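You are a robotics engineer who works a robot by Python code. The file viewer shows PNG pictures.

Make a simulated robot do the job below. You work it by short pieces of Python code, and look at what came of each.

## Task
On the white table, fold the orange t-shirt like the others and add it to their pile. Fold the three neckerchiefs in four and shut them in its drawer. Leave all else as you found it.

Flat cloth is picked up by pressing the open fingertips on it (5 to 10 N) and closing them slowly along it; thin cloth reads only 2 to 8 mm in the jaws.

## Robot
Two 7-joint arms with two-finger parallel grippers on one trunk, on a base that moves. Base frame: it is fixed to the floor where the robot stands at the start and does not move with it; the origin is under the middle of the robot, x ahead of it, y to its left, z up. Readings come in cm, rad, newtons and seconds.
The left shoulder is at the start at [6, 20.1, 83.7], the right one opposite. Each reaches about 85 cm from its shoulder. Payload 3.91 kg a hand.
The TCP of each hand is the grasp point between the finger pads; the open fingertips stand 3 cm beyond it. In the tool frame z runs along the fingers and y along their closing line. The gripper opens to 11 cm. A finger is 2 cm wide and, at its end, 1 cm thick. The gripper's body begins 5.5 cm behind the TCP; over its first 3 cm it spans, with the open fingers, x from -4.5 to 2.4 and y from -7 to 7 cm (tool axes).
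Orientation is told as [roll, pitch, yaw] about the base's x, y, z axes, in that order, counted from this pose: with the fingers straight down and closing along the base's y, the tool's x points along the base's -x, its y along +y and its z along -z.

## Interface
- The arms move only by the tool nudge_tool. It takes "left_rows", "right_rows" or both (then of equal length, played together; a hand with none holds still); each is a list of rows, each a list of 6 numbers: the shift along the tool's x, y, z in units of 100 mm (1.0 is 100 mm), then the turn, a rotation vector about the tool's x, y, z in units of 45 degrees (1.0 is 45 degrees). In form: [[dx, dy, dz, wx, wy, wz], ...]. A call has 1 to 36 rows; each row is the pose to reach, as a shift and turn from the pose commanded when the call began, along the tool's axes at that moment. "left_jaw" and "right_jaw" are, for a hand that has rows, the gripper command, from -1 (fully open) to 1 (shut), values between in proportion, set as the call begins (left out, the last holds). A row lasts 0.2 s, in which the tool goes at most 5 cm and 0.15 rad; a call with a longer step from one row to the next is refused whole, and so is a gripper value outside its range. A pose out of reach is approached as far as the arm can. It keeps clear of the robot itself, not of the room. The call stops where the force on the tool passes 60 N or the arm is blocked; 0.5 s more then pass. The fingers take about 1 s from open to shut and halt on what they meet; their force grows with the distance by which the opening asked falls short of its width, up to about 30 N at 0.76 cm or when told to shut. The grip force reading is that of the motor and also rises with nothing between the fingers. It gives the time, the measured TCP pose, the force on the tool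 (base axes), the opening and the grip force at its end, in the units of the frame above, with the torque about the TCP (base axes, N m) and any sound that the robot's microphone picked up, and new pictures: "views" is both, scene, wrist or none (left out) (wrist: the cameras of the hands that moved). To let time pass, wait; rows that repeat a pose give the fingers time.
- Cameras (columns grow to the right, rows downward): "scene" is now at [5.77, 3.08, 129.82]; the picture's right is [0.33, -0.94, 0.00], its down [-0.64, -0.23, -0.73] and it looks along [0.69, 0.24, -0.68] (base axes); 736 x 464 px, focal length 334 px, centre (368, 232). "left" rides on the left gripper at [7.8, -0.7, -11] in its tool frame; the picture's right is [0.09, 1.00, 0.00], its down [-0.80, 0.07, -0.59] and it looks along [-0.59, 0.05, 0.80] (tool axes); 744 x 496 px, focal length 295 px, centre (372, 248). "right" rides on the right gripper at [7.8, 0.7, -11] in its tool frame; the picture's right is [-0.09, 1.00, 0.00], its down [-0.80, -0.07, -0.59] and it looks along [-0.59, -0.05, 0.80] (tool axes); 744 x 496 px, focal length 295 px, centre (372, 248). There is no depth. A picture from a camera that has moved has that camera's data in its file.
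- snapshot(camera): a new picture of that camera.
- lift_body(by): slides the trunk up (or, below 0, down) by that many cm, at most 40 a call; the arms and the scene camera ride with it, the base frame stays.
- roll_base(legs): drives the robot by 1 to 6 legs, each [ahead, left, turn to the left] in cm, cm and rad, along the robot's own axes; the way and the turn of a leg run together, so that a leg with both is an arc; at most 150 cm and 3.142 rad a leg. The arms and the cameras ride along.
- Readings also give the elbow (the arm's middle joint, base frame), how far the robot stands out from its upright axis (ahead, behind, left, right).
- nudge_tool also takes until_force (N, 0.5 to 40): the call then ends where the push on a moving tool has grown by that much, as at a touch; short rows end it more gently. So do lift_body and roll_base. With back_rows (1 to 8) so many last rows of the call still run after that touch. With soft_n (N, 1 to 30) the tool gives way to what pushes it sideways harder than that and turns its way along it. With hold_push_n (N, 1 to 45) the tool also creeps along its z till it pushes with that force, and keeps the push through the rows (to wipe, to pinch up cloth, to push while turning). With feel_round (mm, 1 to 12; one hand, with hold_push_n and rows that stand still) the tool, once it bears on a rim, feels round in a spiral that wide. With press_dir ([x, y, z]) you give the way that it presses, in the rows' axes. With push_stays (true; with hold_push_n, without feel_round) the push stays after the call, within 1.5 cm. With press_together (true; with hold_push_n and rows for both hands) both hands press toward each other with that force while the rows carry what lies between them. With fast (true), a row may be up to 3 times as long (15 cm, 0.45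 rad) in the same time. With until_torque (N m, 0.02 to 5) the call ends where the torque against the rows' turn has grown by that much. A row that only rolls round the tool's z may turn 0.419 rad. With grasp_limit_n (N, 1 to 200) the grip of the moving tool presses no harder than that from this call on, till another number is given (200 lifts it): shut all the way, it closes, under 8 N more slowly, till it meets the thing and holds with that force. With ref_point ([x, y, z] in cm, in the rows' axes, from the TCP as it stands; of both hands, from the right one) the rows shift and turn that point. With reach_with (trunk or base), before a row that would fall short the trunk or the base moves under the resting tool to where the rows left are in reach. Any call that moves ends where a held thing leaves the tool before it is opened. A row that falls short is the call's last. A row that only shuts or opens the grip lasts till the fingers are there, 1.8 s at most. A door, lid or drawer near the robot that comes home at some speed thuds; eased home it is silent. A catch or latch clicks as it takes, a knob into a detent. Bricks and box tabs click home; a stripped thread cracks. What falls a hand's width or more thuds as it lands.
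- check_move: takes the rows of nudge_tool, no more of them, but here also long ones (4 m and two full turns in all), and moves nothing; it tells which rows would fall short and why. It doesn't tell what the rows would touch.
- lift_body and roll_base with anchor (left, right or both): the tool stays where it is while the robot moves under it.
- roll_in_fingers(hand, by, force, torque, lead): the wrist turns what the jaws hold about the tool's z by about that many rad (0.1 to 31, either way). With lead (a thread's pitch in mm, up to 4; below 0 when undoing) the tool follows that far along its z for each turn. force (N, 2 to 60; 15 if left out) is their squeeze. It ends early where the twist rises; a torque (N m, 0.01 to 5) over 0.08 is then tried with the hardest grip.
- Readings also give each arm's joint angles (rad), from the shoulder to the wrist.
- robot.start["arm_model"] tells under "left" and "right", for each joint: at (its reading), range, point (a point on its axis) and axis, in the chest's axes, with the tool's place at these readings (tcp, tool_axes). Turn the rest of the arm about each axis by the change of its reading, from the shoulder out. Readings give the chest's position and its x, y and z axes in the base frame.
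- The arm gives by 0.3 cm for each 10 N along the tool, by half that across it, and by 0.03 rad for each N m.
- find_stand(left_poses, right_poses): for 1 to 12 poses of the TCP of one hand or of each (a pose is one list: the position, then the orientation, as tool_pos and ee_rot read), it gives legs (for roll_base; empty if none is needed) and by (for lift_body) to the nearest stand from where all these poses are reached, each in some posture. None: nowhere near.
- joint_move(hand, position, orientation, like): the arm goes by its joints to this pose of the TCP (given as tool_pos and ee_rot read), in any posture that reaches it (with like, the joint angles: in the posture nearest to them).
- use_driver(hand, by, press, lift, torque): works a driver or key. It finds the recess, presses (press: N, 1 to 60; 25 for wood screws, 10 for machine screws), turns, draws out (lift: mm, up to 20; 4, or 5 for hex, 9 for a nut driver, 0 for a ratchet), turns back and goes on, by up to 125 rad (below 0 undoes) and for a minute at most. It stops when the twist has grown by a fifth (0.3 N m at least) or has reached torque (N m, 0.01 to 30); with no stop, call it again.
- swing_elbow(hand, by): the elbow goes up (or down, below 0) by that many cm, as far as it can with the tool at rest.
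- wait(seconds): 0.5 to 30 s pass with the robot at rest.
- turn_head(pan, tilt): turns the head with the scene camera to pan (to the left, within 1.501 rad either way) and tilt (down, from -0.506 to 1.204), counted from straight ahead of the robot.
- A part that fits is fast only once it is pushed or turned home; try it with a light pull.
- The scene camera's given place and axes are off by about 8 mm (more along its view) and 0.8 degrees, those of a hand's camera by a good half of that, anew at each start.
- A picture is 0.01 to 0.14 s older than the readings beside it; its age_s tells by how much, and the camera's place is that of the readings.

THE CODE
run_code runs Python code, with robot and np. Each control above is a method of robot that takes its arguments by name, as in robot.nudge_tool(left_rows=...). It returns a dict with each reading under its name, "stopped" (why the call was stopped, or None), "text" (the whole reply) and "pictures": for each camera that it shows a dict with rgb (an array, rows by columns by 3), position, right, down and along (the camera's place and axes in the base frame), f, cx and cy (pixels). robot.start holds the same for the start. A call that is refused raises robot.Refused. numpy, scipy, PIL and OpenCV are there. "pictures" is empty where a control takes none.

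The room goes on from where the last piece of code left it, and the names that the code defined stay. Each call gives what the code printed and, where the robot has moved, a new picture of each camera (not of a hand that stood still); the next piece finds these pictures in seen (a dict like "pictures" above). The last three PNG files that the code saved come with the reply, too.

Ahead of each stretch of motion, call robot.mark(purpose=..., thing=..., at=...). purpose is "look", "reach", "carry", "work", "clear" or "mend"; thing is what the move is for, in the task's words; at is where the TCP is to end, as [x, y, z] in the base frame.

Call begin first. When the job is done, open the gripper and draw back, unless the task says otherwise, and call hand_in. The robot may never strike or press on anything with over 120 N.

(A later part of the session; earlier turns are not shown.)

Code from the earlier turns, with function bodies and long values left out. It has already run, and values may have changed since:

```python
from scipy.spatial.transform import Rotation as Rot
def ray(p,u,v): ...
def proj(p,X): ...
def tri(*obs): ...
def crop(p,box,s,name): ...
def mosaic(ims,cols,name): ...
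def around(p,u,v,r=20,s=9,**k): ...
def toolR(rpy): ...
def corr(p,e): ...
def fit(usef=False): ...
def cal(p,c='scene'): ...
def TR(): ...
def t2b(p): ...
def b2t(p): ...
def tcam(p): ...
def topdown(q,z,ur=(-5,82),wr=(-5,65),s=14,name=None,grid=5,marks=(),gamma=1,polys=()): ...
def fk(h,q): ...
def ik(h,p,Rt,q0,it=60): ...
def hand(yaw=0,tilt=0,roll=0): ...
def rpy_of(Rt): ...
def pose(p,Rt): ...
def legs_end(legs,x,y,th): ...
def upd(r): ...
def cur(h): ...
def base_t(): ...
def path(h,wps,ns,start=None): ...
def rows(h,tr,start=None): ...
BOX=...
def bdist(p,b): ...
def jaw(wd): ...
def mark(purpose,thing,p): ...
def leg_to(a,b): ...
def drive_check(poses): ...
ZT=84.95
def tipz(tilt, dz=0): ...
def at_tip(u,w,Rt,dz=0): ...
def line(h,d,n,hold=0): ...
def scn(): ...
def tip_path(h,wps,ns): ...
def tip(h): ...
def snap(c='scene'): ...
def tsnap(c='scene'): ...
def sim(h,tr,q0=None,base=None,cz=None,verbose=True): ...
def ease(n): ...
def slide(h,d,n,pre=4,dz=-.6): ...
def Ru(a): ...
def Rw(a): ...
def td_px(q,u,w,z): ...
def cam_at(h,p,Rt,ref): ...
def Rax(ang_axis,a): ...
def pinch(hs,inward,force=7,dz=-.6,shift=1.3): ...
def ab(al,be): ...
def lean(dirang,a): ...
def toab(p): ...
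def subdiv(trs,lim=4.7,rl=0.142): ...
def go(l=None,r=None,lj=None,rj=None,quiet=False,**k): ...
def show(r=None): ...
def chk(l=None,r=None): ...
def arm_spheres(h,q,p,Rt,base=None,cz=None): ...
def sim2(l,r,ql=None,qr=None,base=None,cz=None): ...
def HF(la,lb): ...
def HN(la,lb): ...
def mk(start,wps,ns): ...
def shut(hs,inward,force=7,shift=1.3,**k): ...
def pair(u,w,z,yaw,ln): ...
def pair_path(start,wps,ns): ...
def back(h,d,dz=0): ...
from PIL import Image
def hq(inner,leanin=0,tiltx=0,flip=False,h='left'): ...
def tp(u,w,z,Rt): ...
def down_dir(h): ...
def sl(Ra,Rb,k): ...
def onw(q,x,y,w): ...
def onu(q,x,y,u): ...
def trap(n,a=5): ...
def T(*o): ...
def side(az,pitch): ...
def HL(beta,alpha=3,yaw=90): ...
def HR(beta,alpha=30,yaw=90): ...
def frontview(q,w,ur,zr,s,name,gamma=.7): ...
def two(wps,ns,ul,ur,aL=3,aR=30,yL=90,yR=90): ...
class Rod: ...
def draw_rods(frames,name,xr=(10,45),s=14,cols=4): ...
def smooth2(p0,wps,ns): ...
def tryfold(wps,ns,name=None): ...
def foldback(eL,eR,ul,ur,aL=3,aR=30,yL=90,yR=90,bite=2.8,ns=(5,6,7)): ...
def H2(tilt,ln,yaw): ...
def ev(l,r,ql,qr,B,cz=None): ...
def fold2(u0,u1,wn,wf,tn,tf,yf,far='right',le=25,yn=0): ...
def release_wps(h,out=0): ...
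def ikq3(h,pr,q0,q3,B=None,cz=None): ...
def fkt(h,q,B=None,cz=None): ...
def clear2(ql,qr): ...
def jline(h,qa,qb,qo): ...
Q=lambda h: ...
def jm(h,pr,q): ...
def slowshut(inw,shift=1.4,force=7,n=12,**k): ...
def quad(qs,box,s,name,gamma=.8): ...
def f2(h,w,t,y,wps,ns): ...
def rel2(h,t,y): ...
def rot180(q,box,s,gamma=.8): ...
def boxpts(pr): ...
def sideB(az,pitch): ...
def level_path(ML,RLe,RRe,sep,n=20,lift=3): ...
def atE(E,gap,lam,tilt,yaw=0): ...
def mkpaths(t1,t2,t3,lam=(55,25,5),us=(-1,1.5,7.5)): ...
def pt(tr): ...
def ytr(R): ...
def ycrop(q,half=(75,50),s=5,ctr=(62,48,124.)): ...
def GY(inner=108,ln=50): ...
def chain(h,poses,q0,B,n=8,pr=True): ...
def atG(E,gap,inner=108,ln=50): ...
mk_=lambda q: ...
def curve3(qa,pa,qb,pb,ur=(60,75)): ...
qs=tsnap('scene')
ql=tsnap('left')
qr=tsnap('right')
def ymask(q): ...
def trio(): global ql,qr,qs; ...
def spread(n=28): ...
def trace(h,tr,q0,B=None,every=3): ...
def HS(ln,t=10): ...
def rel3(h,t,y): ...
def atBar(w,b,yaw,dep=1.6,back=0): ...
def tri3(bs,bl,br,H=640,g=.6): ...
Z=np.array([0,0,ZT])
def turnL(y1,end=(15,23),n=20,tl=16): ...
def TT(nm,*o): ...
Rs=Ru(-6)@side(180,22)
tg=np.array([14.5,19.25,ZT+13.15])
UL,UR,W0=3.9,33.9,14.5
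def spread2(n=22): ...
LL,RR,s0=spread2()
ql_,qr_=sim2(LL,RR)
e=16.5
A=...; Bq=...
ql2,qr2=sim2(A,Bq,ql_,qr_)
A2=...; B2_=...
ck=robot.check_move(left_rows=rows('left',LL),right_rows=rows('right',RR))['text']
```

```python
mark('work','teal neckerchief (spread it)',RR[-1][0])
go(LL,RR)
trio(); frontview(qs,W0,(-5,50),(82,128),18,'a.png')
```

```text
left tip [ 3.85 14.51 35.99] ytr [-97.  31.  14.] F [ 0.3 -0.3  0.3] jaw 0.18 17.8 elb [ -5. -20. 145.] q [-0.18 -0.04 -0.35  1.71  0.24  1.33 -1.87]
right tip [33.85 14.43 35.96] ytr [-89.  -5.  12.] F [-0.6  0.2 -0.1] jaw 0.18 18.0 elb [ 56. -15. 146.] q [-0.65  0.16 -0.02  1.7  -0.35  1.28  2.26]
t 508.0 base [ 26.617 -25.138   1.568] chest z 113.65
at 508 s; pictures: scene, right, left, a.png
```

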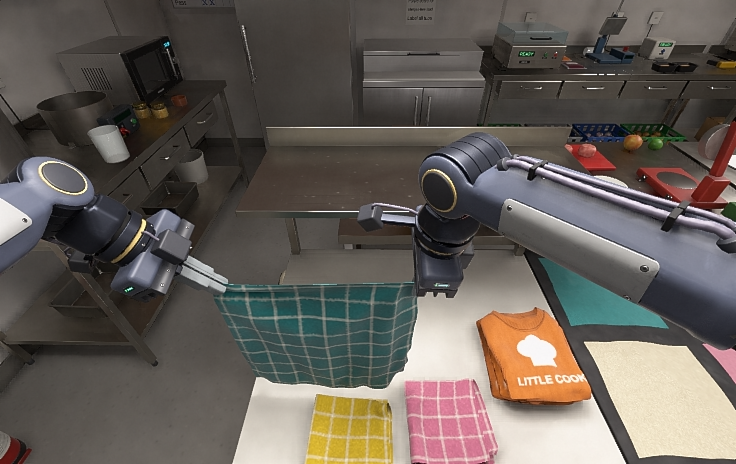

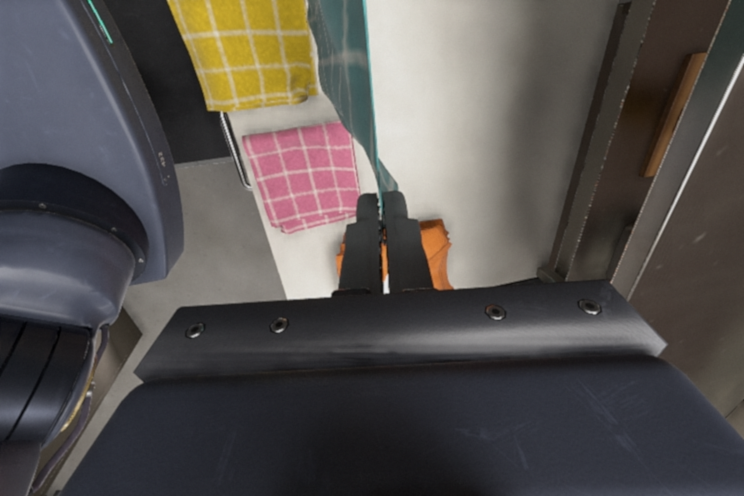

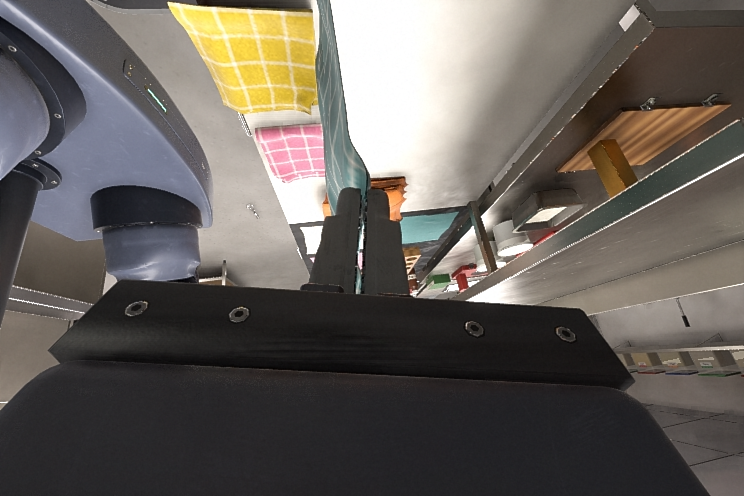

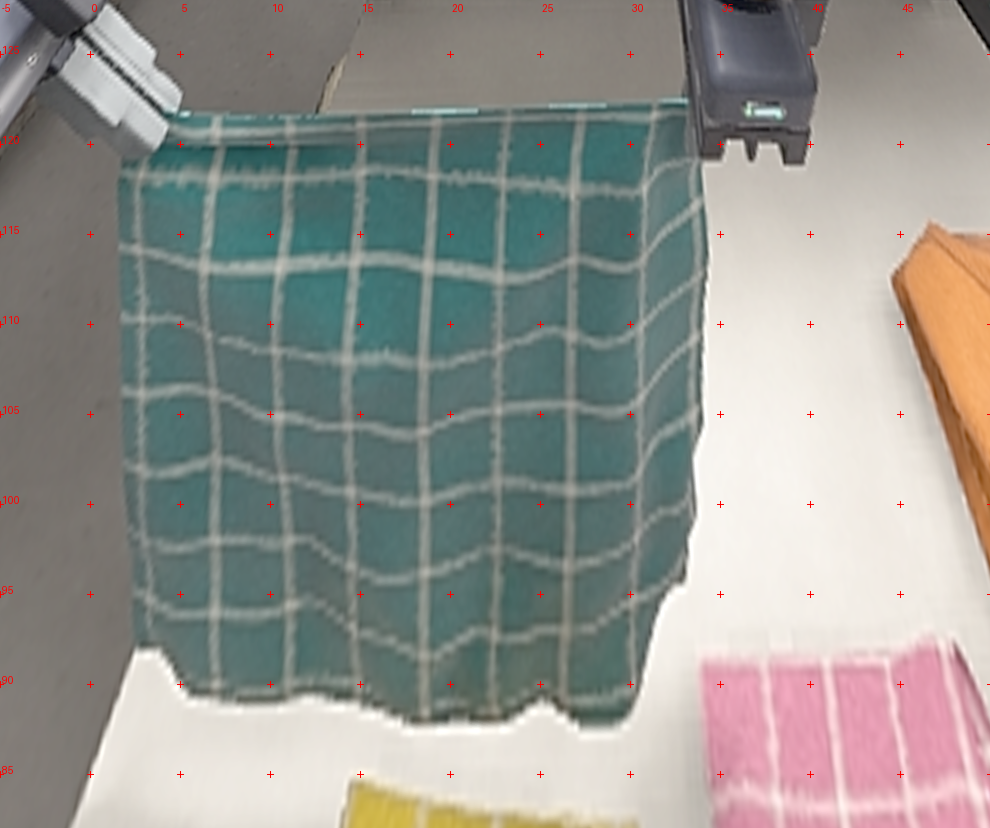

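```python
UL,UR=4.6,34.5
def layfold(aL,yL,aR,yR):
    A,Bq=[tip_path(h,[(u_,w_,h_,H(b,a0+(a-a0)*k,-90+(y+90)*k)) for w_,h_,b,k in [(17.8,31,19,.4),(26,22.5,29,.8),(35.5,16,37,1)]],[5,6,7]) for h,u_,H,a0,a,y in(('left',UL,HL,32,aL,yL),('right',UR,HR,5,aR,yR))]
    A2,B2_=[mk(X[-1],[(u_,e+x,h_,H(b,a,y)) for x,h_,b in [(13,12.2,37),(6.9,6.2,38),(2.1,1.9,38)]],[5,6,7]) for X,u_,H,a,y in((A,UL,HL,aL,yL),(Bq,UR,HR,aR,yR))]
    return A,Bq,A2,B2_
for v in ((24,-82,14,-90),(20,-80,18,-90),(28,-78,18,-85)):
    print('---',v); A,Bq,A2,B2_=layfold(*v); a,b=sim2(A,Bq); sim2(A2,B2_,a,b)
```

```text
--- (24, -82, 14, -90)
left ikerr 0.00 reach 39..44 dq 0.07 j6 0.45..1.27 {'shelf': (2.5, 'body', 15)} q [ 0.11  0.6  -0.15  1.67  0.84  0.45 -2.58]
right ikerr 0.00 reach 38..42 dq 0.09 j6 0.14..1.22 {'shelf': (2.8, 'body', 15)} q [-0.31  0.69 -0.16  1.74 -0.51  0.14  2.08]
arms (22.4, 'bo', 'cam', 0) j7 [-2.58  2.08] [-1.87  2.23]
left ikerr 0.00 reach 29..42 dq 0.17 j6 -0.25..0.42 {} q [ 1.21  0.96  0.81  2.22  0.49 -0.25 -2.97]
right ikerr 0.00 reach 26..41 dq 0.07 j6 -0.74..0.09 {} q [-0.66  1.05 -0.55  2.31 -0.22 -0.74  2.07]
arms (23.1, 'bo', 'cam', 0) j7 [-2.97  2.07] [-2.64  2.14]
--- (20, -80, 18, -90)
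left ikerr 0.00 reach 38..43 dq 0.08 j6 0.36..1.27 {'shelf': (2.4, 'body', 15)} q [ 0.09  0.58 -0.13  1.7   0.72  0.36 -2.42]
right ikerr 0.00 reach 37..42 dq 0.09 j6 0.13..1.21 {'shelf': (2.8, 'body', 15)} q [-0.18  0.68 -0.03  1.74 -0.35  0.13  1.85]
arms (22.4, 'bo', 'cam', 0) j7 [-2.42  1.85] [-1.86  2.23]
left ikerr 0.00 reach 28..42 dq 0.14 j6 -0.39..0.32 {} q [ 1.2   0.97  0.84  2.26  0.52 -0.39 -2.94]
right ikerr 0.00 reach 26..41 dq 0.06 j6 -0.73..0.08 {'top': (3.7, 'body', 17)} q [-0.37  0.95 -0.32  2.31 -0.21 -0.73  1.8 ]
arms (23.4, 'bo', 'cam', 0) j7 [-2.94  1.8 ] [-2.47  1.88]
--- (28, -78, 18, -85)
left ikerr 0.00 reach 39..44 dq 0.07 j6 0.56..1.27 {'shelf': (2.5, 'body', 14)} q [ 0.12  0.62 -0.19  1.64  0.92  0.56 -2.6 ]
right ikerr 0.00 reach 37..42 dq 0.09 j6 0.13..1.21 {'shelf': (2.9, 'body', 14)} q [-0.18  0.68 -0.02  1.74 -0.37  0.13  1.78]
arms (22.5, 'bo', 'cam', 0) j7 [-2.6   1.78] [-1.87  2.22]
left ikerr 0.00 reach 30..43 dq 0.20 j6 -0.13..0.53 {'top': (3.9, 'body', 17)} q [ 1.23  0.96  0.8   2.18  0.54 -0.13 -2.97]
right ikerr 0.00 reach 26..41 dq 0.06 j6 -0.73..0.08 {'top': (3.8, 'body', 17)} q [-0.38  0.95 -0.33  2.31 -0.21 -0.73  1.73]
arms (24.5, 'bo', 'cam', 0) j7 [-2.97  1.73] [-2.65  1.81]
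at 508 s; pictures: none, as the robot has not moved
```

```python
A,Bq,A2,B2_=layfold(20,-78,18,-90)
ck=robot.check_move(left_rows=rows('left',A),right_rows=rows('right',Bq))['text']; print(ck[:300])
if 'every row' in ck:
    mark('work','teal neckerchief (lay it down)',Bq[-1][0])
    go(A,Bq)
    trio(); topdown(qs,ZT,(-5,55),(5,45),18,'a.png',gamma=.7)
```

```text
every row is in reach
left tip [ 4.61 35.65 16.07] ytr [-93.  23.  36.] F [ 0.6 -0.8  0. ] jaw 0.18 17.9 elb [ -4.  -1. 140.] q [ 0.08  0.57 -0.15  1.7   0.76  0.37 -2.43]
right tip [34.41 35.45 15.99] ytr [-79. -14.  39.] F [-2.   0.5  0.4] jaw 0.18 18.2 elb [ 52.   1. 140.] q [-0.2   0.67 -0.04  1.76 -0.34  0.11  1.85]
t 513.3 base [ 26.617 -25.138   1.568] chest z 113.64
at 513 s; pictures: scene, right, left, a.png
```

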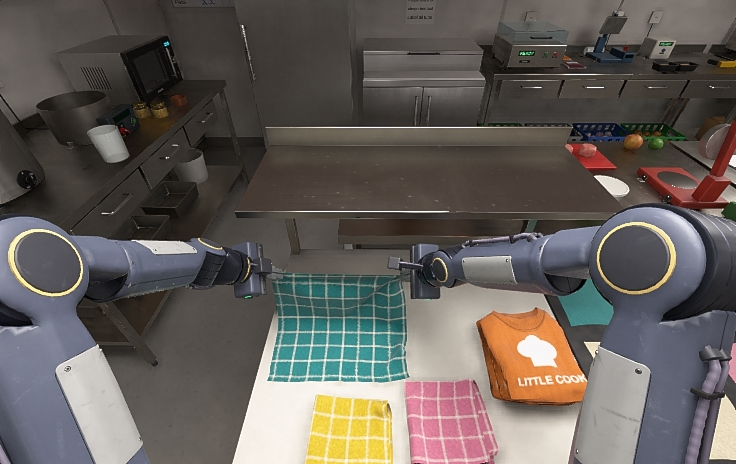

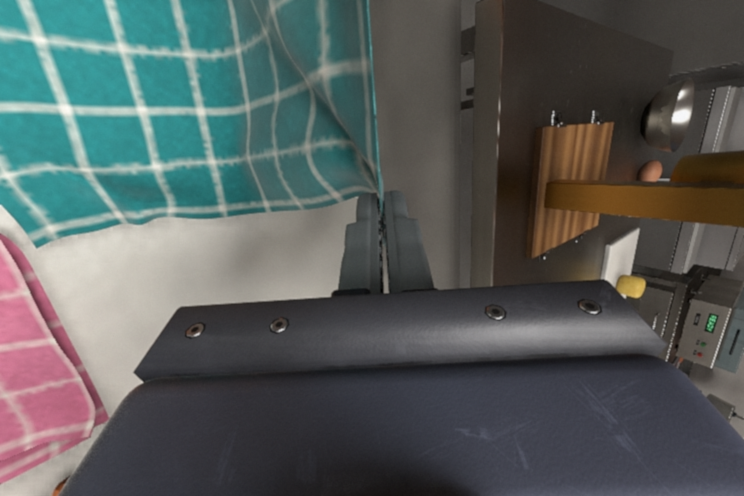

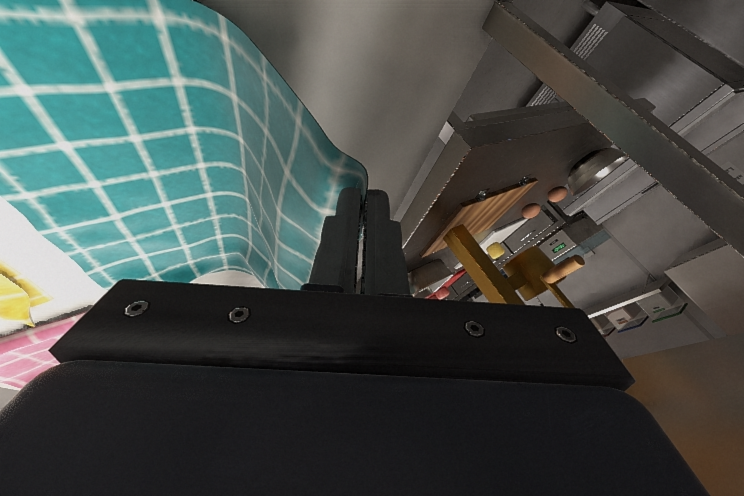

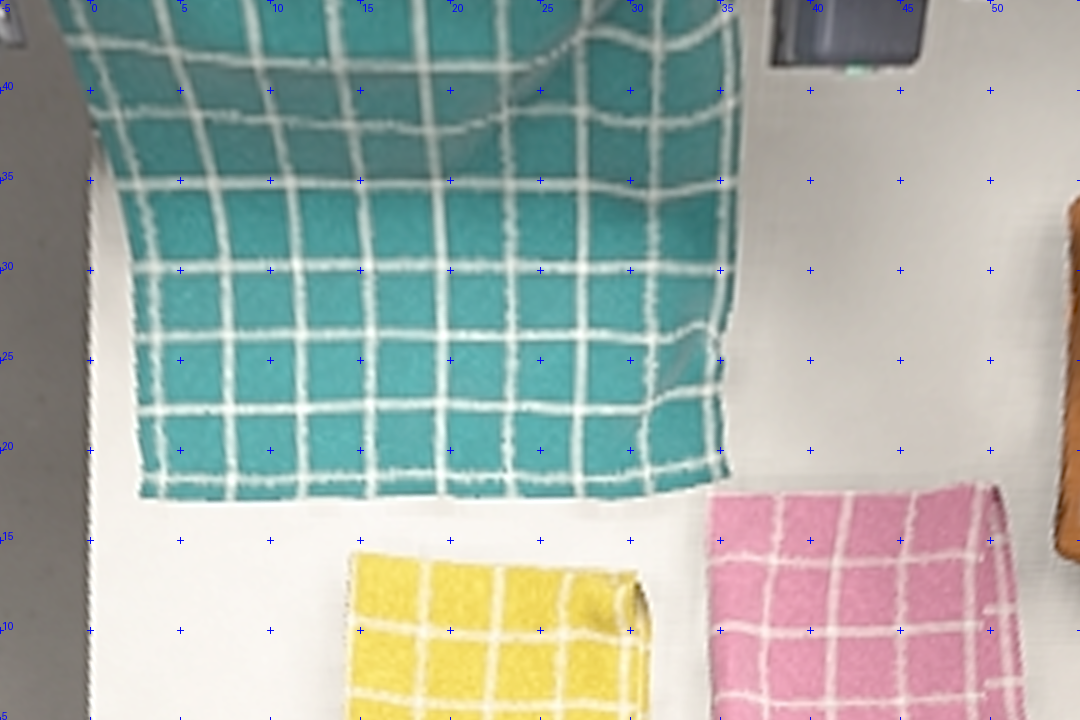

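```python
LL=tip_path('left',[(4.7,30.4,12.2,HL(37,20,-78)),(4.7,24.0,6.2,HL(38,20,-78)),(4.7,19.2,1.9,HL(38,20,-78))],[5,6,7])
RR=tip_path('right',[(34.35,30.6,12.2,HR(37,17,-90)),(34.3,24.3,6.2,HR(38,16,-90)),(34.3,19.7,1.9,HR(38,16,-90))],[5,6,7])
sim2(LL,RR); print(boxpts(RR[-1]).min(0).round(1),boxpts(LL[-1]).min(0).round(1))
ck=robot.check_move(left_rows=rows('left',LL),right_rows=rows('right',RR))['text']; print(ck[:300])
if 'every row' in ck:
    mark('work','teal neckerchief (first fold)',RR[-1][0])
    go(LL,RR)
    trio(); topdown(qs,ZT,(-5,55),(5,45),18,'a.png',gamma=.7)
```

```text
left ikerr 0.00 reach 28..42 dq 0.15 j6 -0.39..0.34 {} q [ 1.19  0.99  0.85  2.24  0.57 -0.39 -2.96]
right ikerr 0.00 reach 27..41 dq 0.06 j6 -0.69..0.09 {'top': (3.9, 'body', 17)} q [-0.44  0.97 -0.36  2.28 -0.16 -0.69  1.84]
arms (22.4, 'bo', 'cam', 17) j7 [-2.97  1.84] [-2.47  1.89]
[34.3  7.  88. ] [-2.8  6.7 88.4]
every row is in reach
left tip [ 4.7  19.11  1.88] ytr [-92.  23.  36.] F [ 0.3 -0.3  0.3] jaw 0.18 18.1 elb [-22.  -7. 126.] q [ 1.09  0.88  0.71  2.25  0.26 -0.32 -2.58]
right tip [34.35 19.68  1.99] ytr [-80. -12.  39.] F [-0.7  0.6  0.6] jaw 0.18 17.4 elb [ 42.   6. 136.] q [-0.48  0.97 -0.38  2.29 -0.16 -0.7   1.86]
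t 518.3 base [ 26.617 -25.138   1.568] chest z 113.63
at 518 s; pictures: scene, right, left, a.png
```

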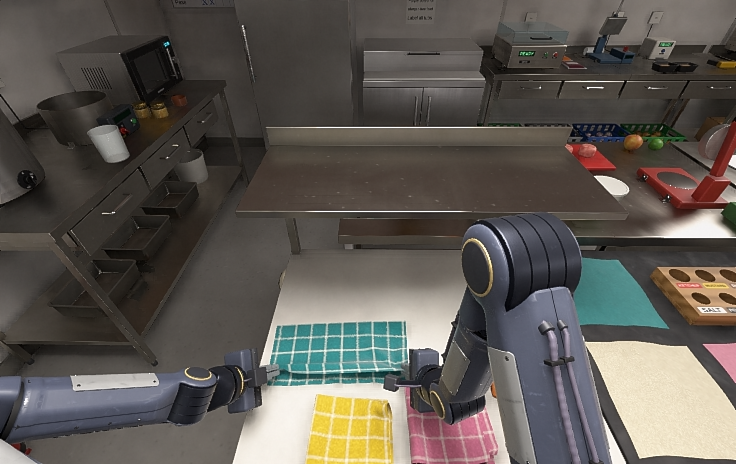

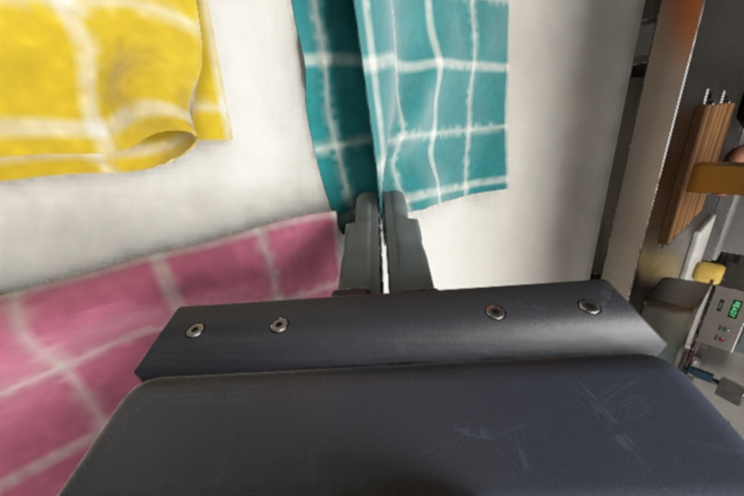

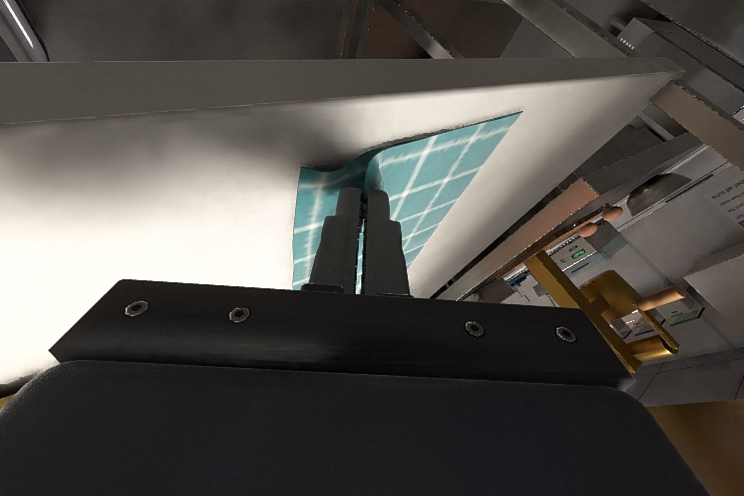

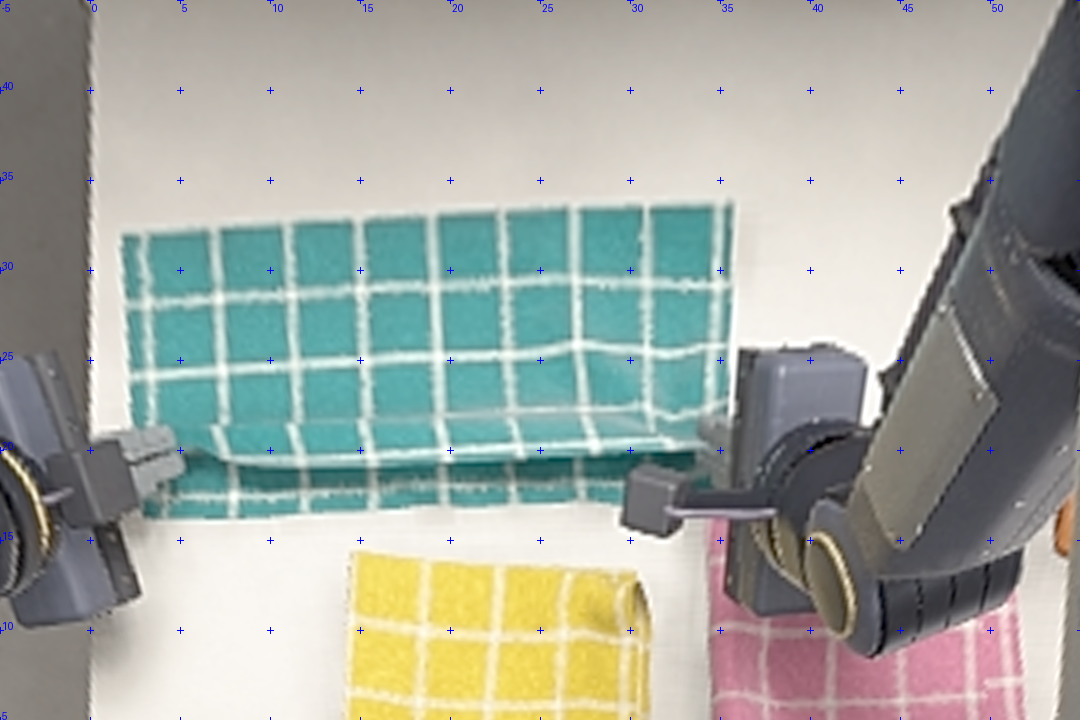

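```python
uL,wL,zL=tip('left'); uR,wR,zR=tip('right'); RL=cur('left')[1]; RRr=cur('right')[1]
HRe=H2(22,3.5,176)
LL=tip_path('left',[(uL,wL-.4,zL+.3,RL),(uL,wL-1.7,zL+.4,RL),(uL-.3,wL-4.6,zL+1.5,HL(33,22,-76)),(1,14,7,Ru(24)@Rw(36)@hand(-54)),(-7,16.5,5,Ru(2)@Rw(72)@hand(-10)),(-9,17.5,2,HS(80,6))],[2,2,3,4,8,4])
RR=tip_path('right',[(uR,wR-.4,zR+.35,RRr),(uR,wR-1.7,zR+.5,RRr),(uR,wR-4.5,zR+2,HR(35,18,-90)),(31,19,9,HR(34,16,-116)),(12,30,9,HR(27,1,-174)),(3.6,30.2,4.5,HRe)],[2,2,3,4,8,4])
print(len(subdiv({'left':LL,'right':RR})['left']))
ql_,qr_=sim2(LL,RR)
def foldT(ql_,qr_):
    s1=tp(-.55,18,ZT+.3,HS(85,5)); s2=tp(-.5,30.2,ZT+2.5,H2(24,-6,176))
    F1=[s1]+mk(s1,[(.9,18,3.5,HS(67,12)),(4,18,7,HS(46,19)),(8.5,18,10.8,HS(22,25)),(13.5,18,12.2,HS(1,27)),(18.3,18.2,10.6,HS(-14,27)),(23.2,18.4,6,HS(-24,26)),(27.3,18.5,1.9,HS(-26,26))],[4,4,4,4,4,5,6])
    F2=[s2]+mk(s2,[(1,30.3,3.9,H2(23,-5,176)),(4.1,30.5,7,H2(22,-5,176)),(8.5,30.6,10.8,H2(20,-8,176)),(13.5,30.8,12.2,H2(18,-12,176)),(18.2,31,10.6,H2(17,-19,176)),(23,31.2,6,H2(16,-24,176)),(27,31.3,1.9,H2(16,-26,176))],[4,4,4,4,4,5,6])
    print(ev(F1,F2,ql_,qr_,base_t())); sim('right',F2,qr_); sim('left',F1,ql_)
foldT(ql_,qr_)
print(robot.check_move(left_rows=rows('left',LL),right_rows=rows('right',RR))['text'][:300])
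```

```text
31
left ikerr 0.00 reach 25..56 dq 0.20 j6 -0.35..1.71 {} q [ 0.94  1.22  0.07  1.04  0.62  1.71 -1.02]
right ikerr 0.03 reach 23..60 dq 0.51 j6 -0.73..1.30 {} q [-1.15  2.01 -1.9   0.76  1.57  1.3   2.97]
arms (-2.5, 'sh', 'el', 18) j7 [-2.57  1.85] [-1.02  2.97]
({'err': 22.15, 'reach': 60, 'arms': (-8.9, 'fo', 'up', 31), 'j7': array([1.22, 2.97]), 'q2': array([1.73, 2.  ]), 'dq': 0.38}, array([-1.574,  1.732, -1.119,  1.762,  0.857,  0.652,  0.178]), array([-0.907,  1.638, -1.332,  1.583,  1.917,  1.195,  2.448]))
right ikerr 0.03 reach 46..60 dq 0.19 j6 1.11..1.23 {} q [-0.91  1.64 -1.33  1.58  1.92  1.19  2.45]
left ikerr 0.00 reach 27..53 dq 0.38 j6 0.03..1.57 {} q [-1.57  1.73 -1.12  1.76  0.86  0.65  0.18]
every row is in reach
at 518 s; pictures: scene
```

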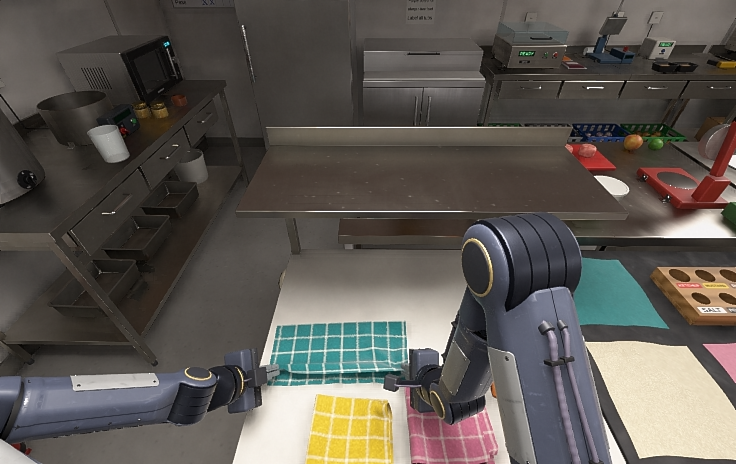

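```python
rel=[(uL,wL-.4,zL+.3,RL),(uL,wL-1.7,zL+.4,RL),(uL-.3,wL-4.6,zL+1.5,HL(33,20,-76))]
V={'yawfirst':[(2,14,7,Ru(24)@Rw(15)@hand(-50)),(-2,15,7,Ru(10)@Rw(30)@hand(0)),(-9,17.5,2,HS(80,6))],
   'yawfirst2':[(0,13,7,Ru(20)@Rw(10)@hand(-50)),(-8,12,7,Ru(5)@Rw(25)@hand(0)),(-9,17.5,2,HS(80,6))],
   'tilt':[(2,14,7,Ru(35)@Rw(25)@hand(-50)),(-4,15,7,Ru(25)@Rw(45)@hand(0)),(-9,17.5,2,HS(80,6))]}
for k,v in V.items():
    X=tip_path('left',rel+v,[2,2,3,4,8,8]); a=trace('left',X,Q('left'),every=0); print(k,a[0].round(2),a[1:])
PRr=tp(3.6,30.2,ZT+5,HRe); qr_,e_,el=ikq3('right',PRr,[-.65,1.5,.44,.8,2.14,-1.19,1.3],.45); print(qr_.round(2),e_,el)
PLl=tp(-9,17.5,ZT+2,HS(80,6)); ql_,e_,el=ikq3('left',PLl,[1.55,1.8,1.4,1.3,-.64,1.54,-.25],1.2); print(ql_.round(2),e_,el)
foldT(ql_,qr_)
```

```text
yawfirst [ 0.75  1.24 -0.35  1.04  0.92  1.85 -1.17] (np.float64(0.29), np.float64(0.0))
yawfirst2 [ 0.68  1.27 -0.51  1.04  1.04  1.92 -1.22] (np.float64(0.56), np.float64(0.0))
tilt [ 0.98  1.22  0.15  1.04  0.56  1.69 -0.99] (np.float64(0.13), np.float64(0.0))
[-0.63  1.53  0.45  0.76  1.97 -1.15  1.31] 0.0007418925101557335 [ 29.   8. 122.]
[ 1.38  1.54  1.2   1.04 -0.35  1.63 -0.45] 0.0001435174974564962 [-25. -13. 103.]
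({'err': 0.0, 'reach': 60, 'arms': (2.0, 'bo', 'bo', 6), 'j7': array([1.49, 1.41]), 'q2': array([1.64, 1.59]), 'dq': 0.47}, array([-1.071,  1.241, -0.4  ,  1.762, -0.851,  0.649,  1.495]), array([ 0.23 ,  1.135,  0.578,  1.583,  1.98 , -0.447,  1.106]))
right ikerr 0.00 reach 46..60 dq 0.18 j6 -1.00..-0.45 {} q [ 0.23  1.14  0.58  1.58  1.98 -0.45  1.11]
left ikerr 0.00 reach 27..53 dq 0.47 j6 0.05..1.46 {} q [-1.07  1.24 -0.4   1.76 -0.85  0.65  1.49]
at 518 s; pictures: none, as the robot has not moved
```

```python
def foldT(ql_,qr_,tl=22,tr_=14,v=True):
    s1=tp(-.55,18,ZT+.3,HS(85,5)); s2=tp(-.5,30.2,ZT+2.5,H2(24,-6,176))
    F1=[s1]+mk(s1,[(.9,18,3.5,HS(67,10)),(4,18,7,HS(46,16)),(8.5,18,10.8,HS(22,tl-1)),(13.5,18,12.2,HS(1,tl)),(18.3,18.2,10.6,HS(-14,tl)),(23.2,18.4,6,HS(-24,tl)),(27.3,18.5,1.9,HS(-26,tl))],[4,4,4,4,4,5,6])
    F2=[s2]+mk(s2,[(1,30.3,3.9,H2(22,-5,176)),(4.1,30.5,7,H2(19,-6,176)),(8.5,30.6,10.8,H2(tr_+2,-9,176)),(13.5,30.8,12.2,H2(tr_,-13,176)),(18.2,31,10.6,H2(tr_,-19,176)),(23,31.2,6,H2(tr_,-24,176)),(27,31.3,1.9,H2(tr_,-26,176))],[4,4,4,4,4,5,6])
    ql_=trace('left',[s1]*3,ql_,every=0)[0]; qr_=trace('right',[s2]*3,qr_,every=0)[0]
    print(ev(F1,F2,ql_,qr_,base_t())); 
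    if v: sim('right',F2,qr_); sim('left',F1,ql_)
for q3 in (1.3,1.45,1.6):
    ql_,e_,el=ikq3('left',PLl,[1.55,1.8,1.4,1.3,-.64,1.54,-.25],q3); print(q3,ql_.round(2),round(e_,2),el); foldT(ql_,qr_,v=(q3==1.45))
```

```text
1.3 [ 1.4   1.59  1.3   1.04 -0.44  1.65 -0.39] 0.0 [-25. -13. 102.]
({'err': 0.0, 'reach': 60, 'arms': (2.1, 'bo', 'bo', 6), 'j7': array([1.71, 1.41]), 'q2': array([1.7 , 1.59]), 'dq': 0.22}, array([-0.359,  1.26 ,  0.474,  1.718, -1.515,  1.327,  1.713]), array([ 0.254,  1.158,  0.623,  1.552,  2.028, -0.508,  1.032]))
1.45 [ 1.41  1.67  1.45  1.04 -0.58  1.7  -0.31] 0.0 [-24. -14.  99.]
({'err': 0.0, 'reach': 60, 'arms': (2.1, 'bo', 'bo', 6), 'j7': array([1.71, 1.41]), 'q2': array([1.79, 1.59]), 'dq': 0.2}, array([-0.209,  1.354,  0.678,  1.718, -1.662,  1.514,  1.71 ]), array([ 0.254,  1.158,  0.623,  1.552,  2.028, -0.508,  1.032]))
right ikerr 0.00 reach 46..60 dq 0.05 j6 -1.02..-0.51 {'shelf': (2.8, 'wrist', 18)} q [ 0.25  1.16  0.62  1.55  2.03 -0.51  1.03]
left ikerr 0.00 reach 29..53 dq 0.20 j6 0.67..1.54 {} q [-0.21  1.35  0.68  1.72 -1.66  1.51  1.71]
1.6 [ 1.42  1.75  1.6   1.04 -0.72  1.75 -0.24] 0.0 [-22. -14.  97.]
({'err': 0.0, 'reach': 60, 'arms': (2.1, 'bo', 'bo', 6), 'j7': array([1.69, 1.41]), 'q2': array([1.88, 1.59]), 'dq': 0.17}, array([-0.108,  1.447,  0.824,  1.718, -1.779,  1.66 ,  1.688]), array([ 0.254,  1.158,  0.623,  1.552,  2.028, -0.508,  1.032]))
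at 518 s; pictures: none, as the robot has not moved
```

```python
print(BOX)
trio()
Image.fromarray(qs['rgb']).resize((1472,928)).save('s.png')
topdown(qs,ZT,(-10,60),(-8,42),18,'t.png')
```

```text
{'shelf': ([-0.3, 32.7, 119.6], [76, 61.5, 122]), 'lip': ([-0.3, 59, 121], [76, 61.5, 126.5]), 'top': ([-0.3, 0, 82.3], [76, 61.5, 84.95]), 'postL': ([0, 58, 84], [4, 62, 120]), 'postR': ([71, 58, 84], [75, 62, 120]), 'pile': ([53.5, 10.5, 84], [72.5, 34, 92.3])}
at 518 s; pictures: s.png, t.png
```

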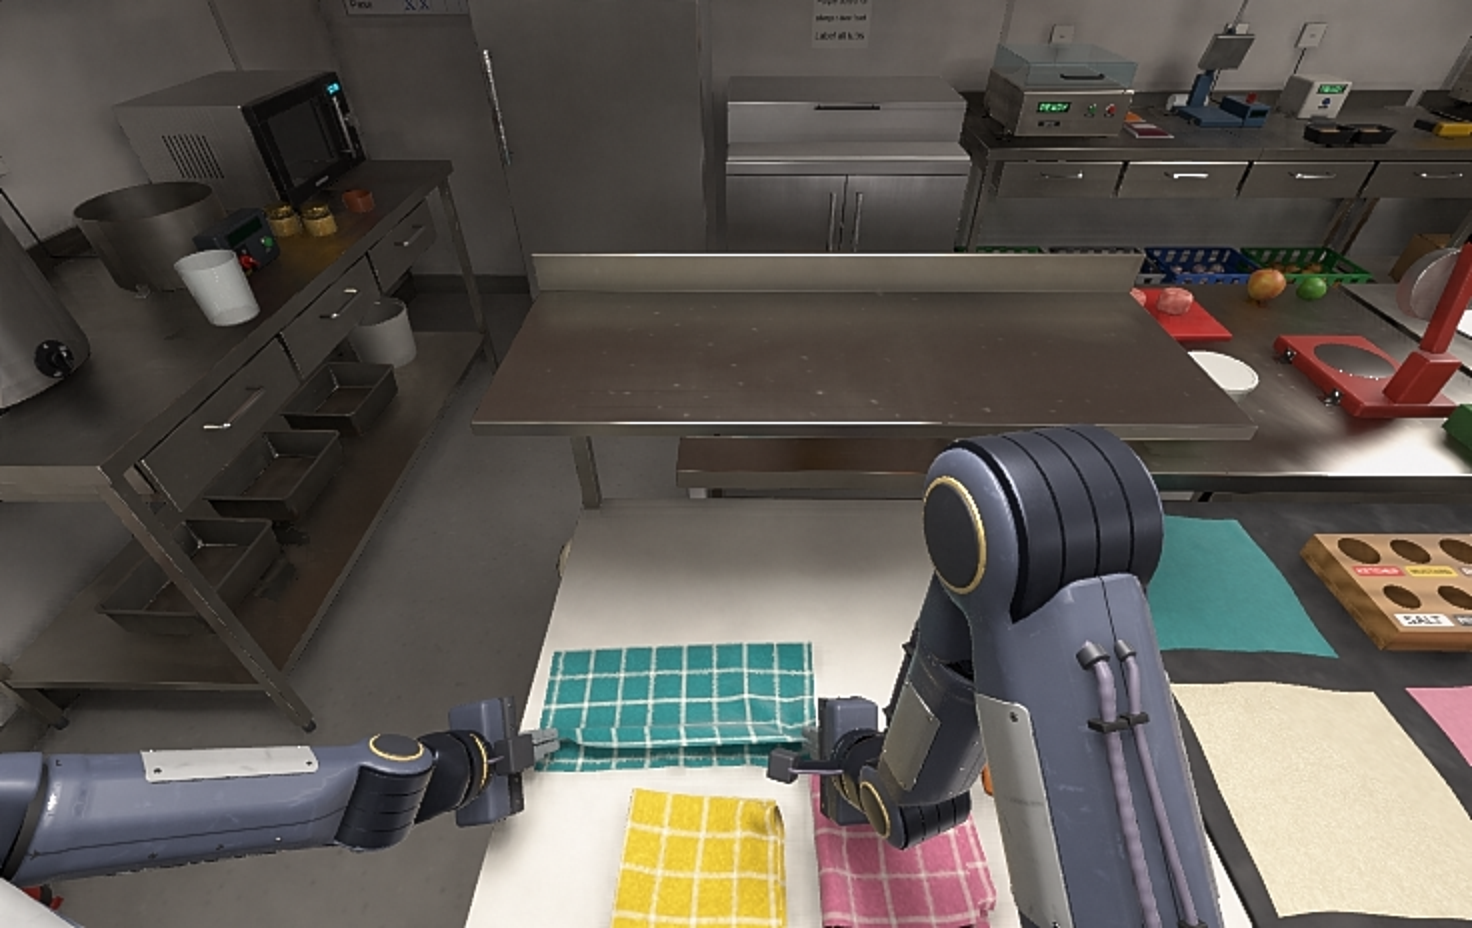

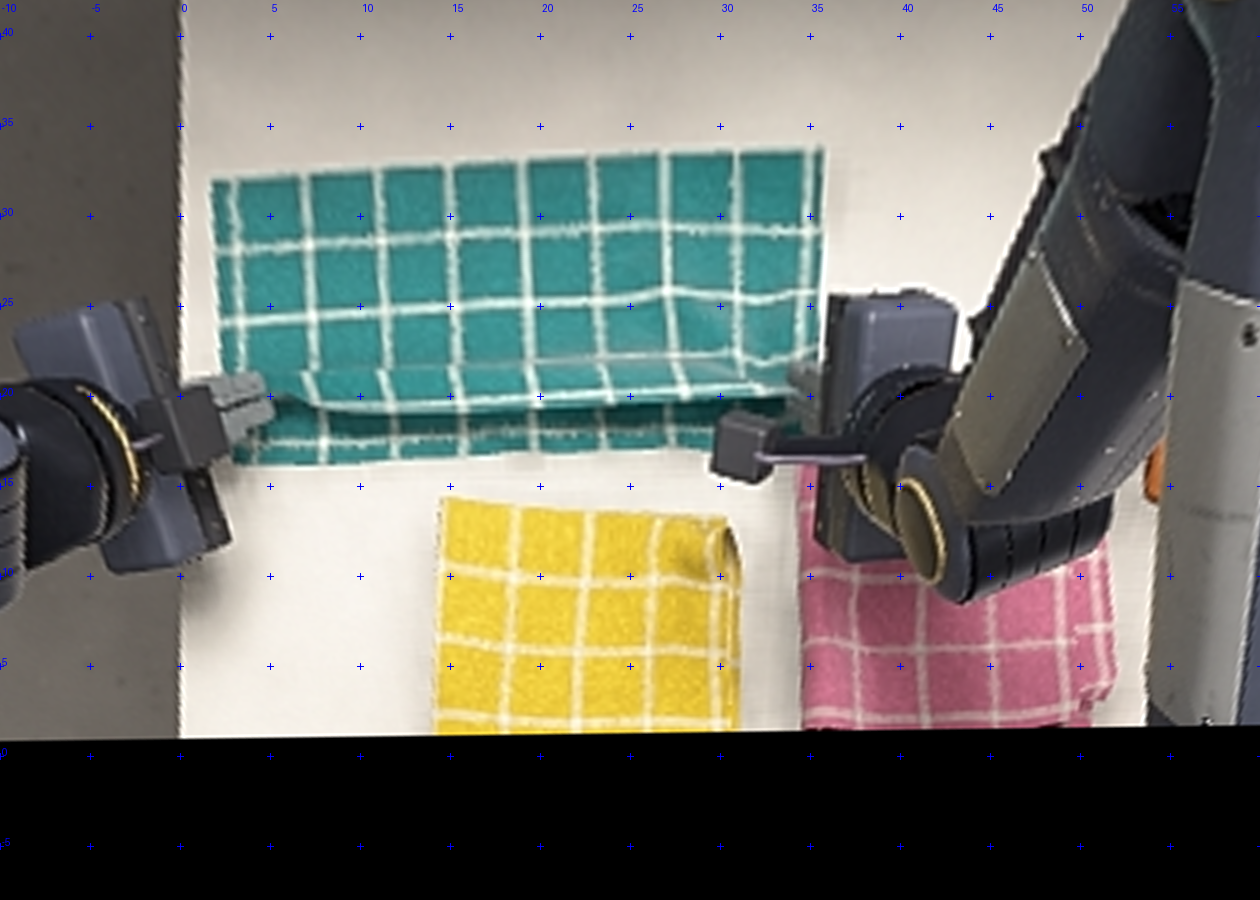

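```python
Image.fromarray(ql['rgb']).resize((1116,744)).save('l.png')
Image.fromarray(qr['rgb']).resize((1116,744)).save('r.png')
show()
import inspect
for nme in ['go','tip_path','mk','path','rel3','foldT']:
    pass
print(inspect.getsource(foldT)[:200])
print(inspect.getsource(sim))
```

```text
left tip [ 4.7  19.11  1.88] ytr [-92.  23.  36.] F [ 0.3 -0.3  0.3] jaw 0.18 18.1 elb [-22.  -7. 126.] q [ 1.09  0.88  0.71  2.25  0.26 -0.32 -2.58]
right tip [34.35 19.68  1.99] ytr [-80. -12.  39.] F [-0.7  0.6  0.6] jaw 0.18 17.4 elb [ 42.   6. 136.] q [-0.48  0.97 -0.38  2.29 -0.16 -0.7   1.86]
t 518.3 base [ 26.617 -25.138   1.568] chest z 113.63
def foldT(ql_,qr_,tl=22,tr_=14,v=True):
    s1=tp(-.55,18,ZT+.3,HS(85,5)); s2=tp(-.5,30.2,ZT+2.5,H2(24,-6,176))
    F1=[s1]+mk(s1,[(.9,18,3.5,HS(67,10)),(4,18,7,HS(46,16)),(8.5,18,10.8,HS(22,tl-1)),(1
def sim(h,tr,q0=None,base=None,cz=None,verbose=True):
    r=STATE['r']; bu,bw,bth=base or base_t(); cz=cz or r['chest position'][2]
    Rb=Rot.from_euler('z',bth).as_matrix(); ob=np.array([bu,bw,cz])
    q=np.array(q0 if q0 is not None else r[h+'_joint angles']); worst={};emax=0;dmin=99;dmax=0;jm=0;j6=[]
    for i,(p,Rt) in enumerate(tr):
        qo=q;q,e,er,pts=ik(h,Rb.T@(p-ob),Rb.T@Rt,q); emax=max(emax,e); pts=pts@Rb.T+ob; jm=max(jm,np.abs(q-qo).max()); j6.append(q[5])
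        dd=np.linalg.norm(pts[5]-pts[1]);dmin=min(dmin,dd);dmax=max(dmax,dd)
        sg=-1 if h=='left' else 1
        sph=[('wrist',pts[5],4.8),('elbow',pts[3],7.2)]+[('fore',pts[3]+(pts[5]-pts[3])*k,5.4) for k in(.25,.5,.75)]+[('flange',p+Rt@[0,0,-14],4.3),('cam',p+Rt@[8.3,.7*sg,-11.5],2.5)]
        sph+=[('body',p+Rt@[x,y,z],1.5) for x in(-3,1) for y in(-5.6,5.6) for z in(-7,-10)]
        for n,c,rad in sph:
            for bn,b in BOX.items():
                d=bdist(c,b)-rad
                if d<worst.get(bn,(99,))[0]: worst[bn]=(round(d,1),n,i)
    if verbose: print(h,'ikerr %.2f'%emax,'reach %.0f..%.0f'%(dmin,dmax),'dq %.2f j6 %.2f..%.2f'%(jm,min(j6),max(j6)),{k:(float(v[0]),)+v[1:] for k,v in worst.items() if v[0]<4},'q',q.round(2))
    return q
at 518 s; pictures: l.png, r.png
```

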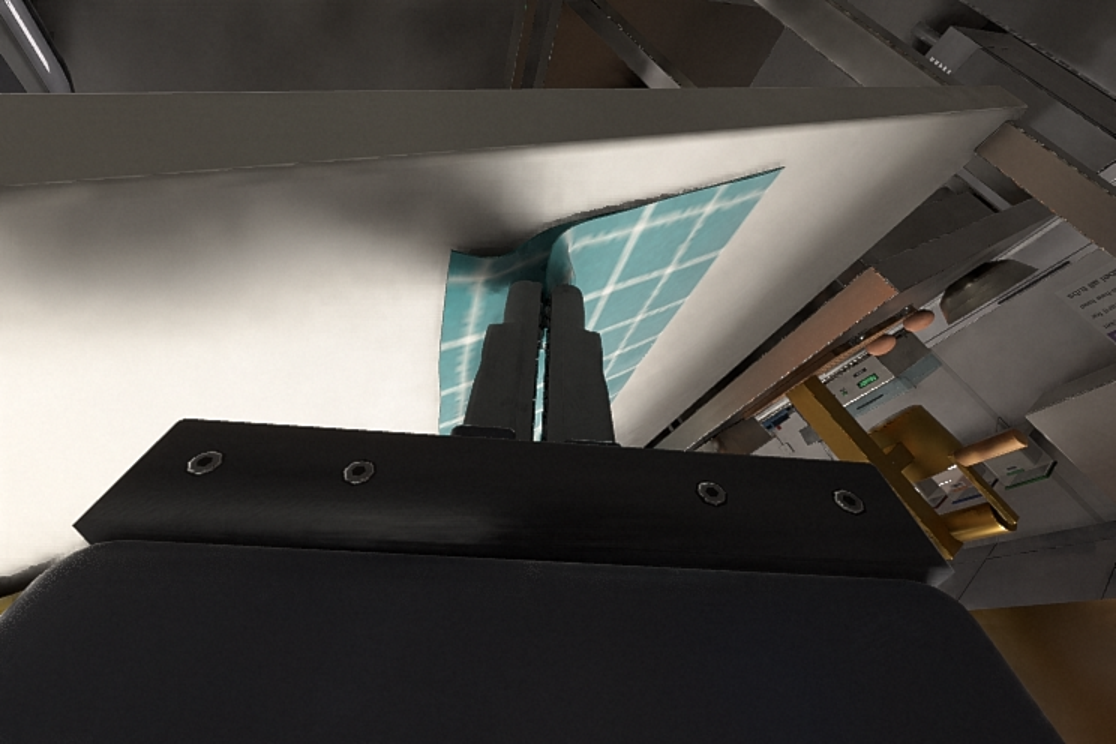

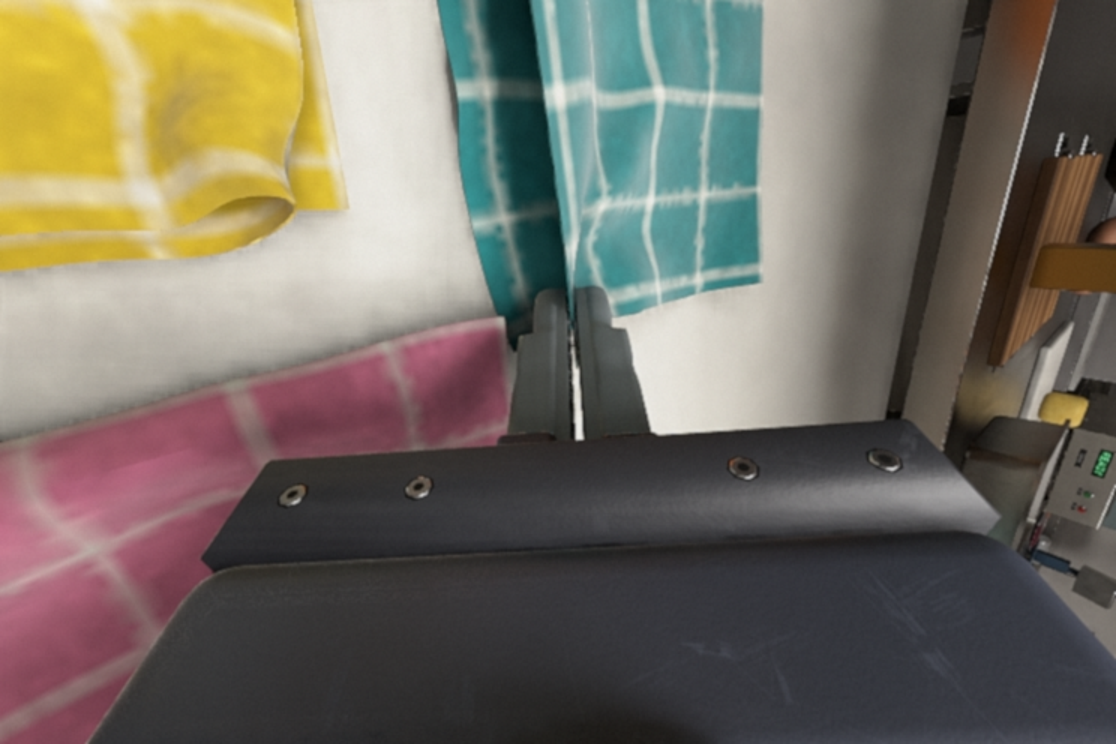

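```python
ul,wl,zl=tip('left'); ur_,wr_,zr_=tip('right')
Lw=[(ul,wl-.4,zl+.3,HL(38,20,-78)),(ul,wl-1.7,zl+.4,HL(38,20,-78)),(ul-.3,wl-4.6,zl+1.5,HL(34,20,-78)),(1.5,13.5,8,HL(24,24,-70))]
Rw_=[(ur_,wr_-.4,zr_+.3,HR(38,16,-90)),(ur_,wr_-1.7,zr_+.45,HR(38,16,-90)),(ur_,wr_-4.6,zr_+1.9,HR(34,16,-90)),(32,15.5,9,HR(24,12,-98))]
Lp=tip_path('left',Lw,[2,2,3,4]); Rp=tip_path('right',Rw_,[2,2,3,4])
q_l,q_r=sim2(Lp,Rp)
HRe=H2(22,3.5,176)
PRr=tp(3.6,30.2,ZT+5,HRe); PLl=tp(-9,17.5,ZT+2,HS(80,6))
qL,e,el=ikq3('left',PLl,[1.41,1.67,1.45,1.04,-.58,1.7,-.31],1.45); print(qL.round(2),e,el)
qR,e,el=ikq3('right',PRr,[-.63,1.53,.45,.76,1.97,-1.15,1.31],.45); print(qR.round(2),e,el)
jline('left',q_l,qL,q_r); jline('right',q_r,qR,qL)
foldT(qL,qR)
```

```text
left ikerr 0.00 reach 25..28 dq 0.16 j6 -0.36..0.25 {} q [ 0.87  0.41  0.39  2.25  0.51  0.25 -2.39]
right ikerr 0.00 reach 23..27 dq 0.16 j6 -0.73..-0.07 {} q [-0.75  0.65 -0.45  2.28  0.07 -0.07  1.96]
arms (22.4, 'bo', 'cam', 0) j7 [-2.57  1.86] [-2.39  1.96]
[ 1.41  1.67  1.45  1.04 -0.58  1.7  -0.31] 0.0004411598858562339 [-24. -14.  99.]
[-0.63  1.53  0.45  0.76  1.97 -1.15  1.31] 0.0009486184547851636 [ 29.   8. 122.]
left lowest tip 2.0 arms 20.5 {} dq [ 0.54  1.26  1.06 -1.21 -1.09  1.44  2.08]
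right lowest tip 5.0 arms 11.5 {'shelf': (4.0, 'cam'), 'top': (4.3, 'fi')} dq [ 0.12  0.88  0.9  -1.52  1.91 -1.08 -0.65]
({'err': 0.0, 'reach': 60, 'arms': (2.1, 'bo', 'bo', 6), 'j7': array([1.71, 1.41]), 'q2': array([1.79, 1.59]), 'dq': 0.2}, array([-0.209,  1.354,  0.678,  1.718, -1.662,  1.514,  1.71 ]), array([ 0.254,  1.158,  0.623,  1.552,  2.028, -0.508,  1.032]))
right ikerr 0.00 reach 46..60 dq 0.05 j6 -1.02..-0.51 {'shelf': (2.8, 'wrist', 18)} q [ 0.25  1.16  0.62  1.55  2.03 -0.51  1.03]
left ikerr 0.00 reach 29..53 dq 0.20 j6 0.67..1.54 {} q [-0.21  1.35  0.68  1.72 -1.66  1.51  1.71]
at 518 s; pictures: none, as the robot has not moved
```

```python
mark('clear','teal neckerchief',Lp[-1][0])
go(Lp,Rp,lj=jaw(1.6),rj=jaw(1.6))
trio()
topdown(qs,ZT,(-10,60),(-2,42),18,'t.png')
```

```text
left tip [ 1.58 13.51  8.01] ytr [-80.  29.  18.] F [-0.  -0.3  0. ] jaw 1.59 0.0 elb [-13. -11. 139.] q [ 0.9   0.4   0.41  2.26  0.5   0.25 -2.4 ]
right tip [32.12 15.47  9.01] ytr [-93. -14.  23.] F [-0.4  0.2  0.7] jaw 1.59 0.0 elb [ 43.  -4. 144.] q [-0.77  0.65 -0.45  2.28  0.11 -0.07  1.93]
t 521.6 base [ 26.617 -25.138   1.568] chest z 113.56
at 522 s; pictures: scene, right, left, t.png
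```

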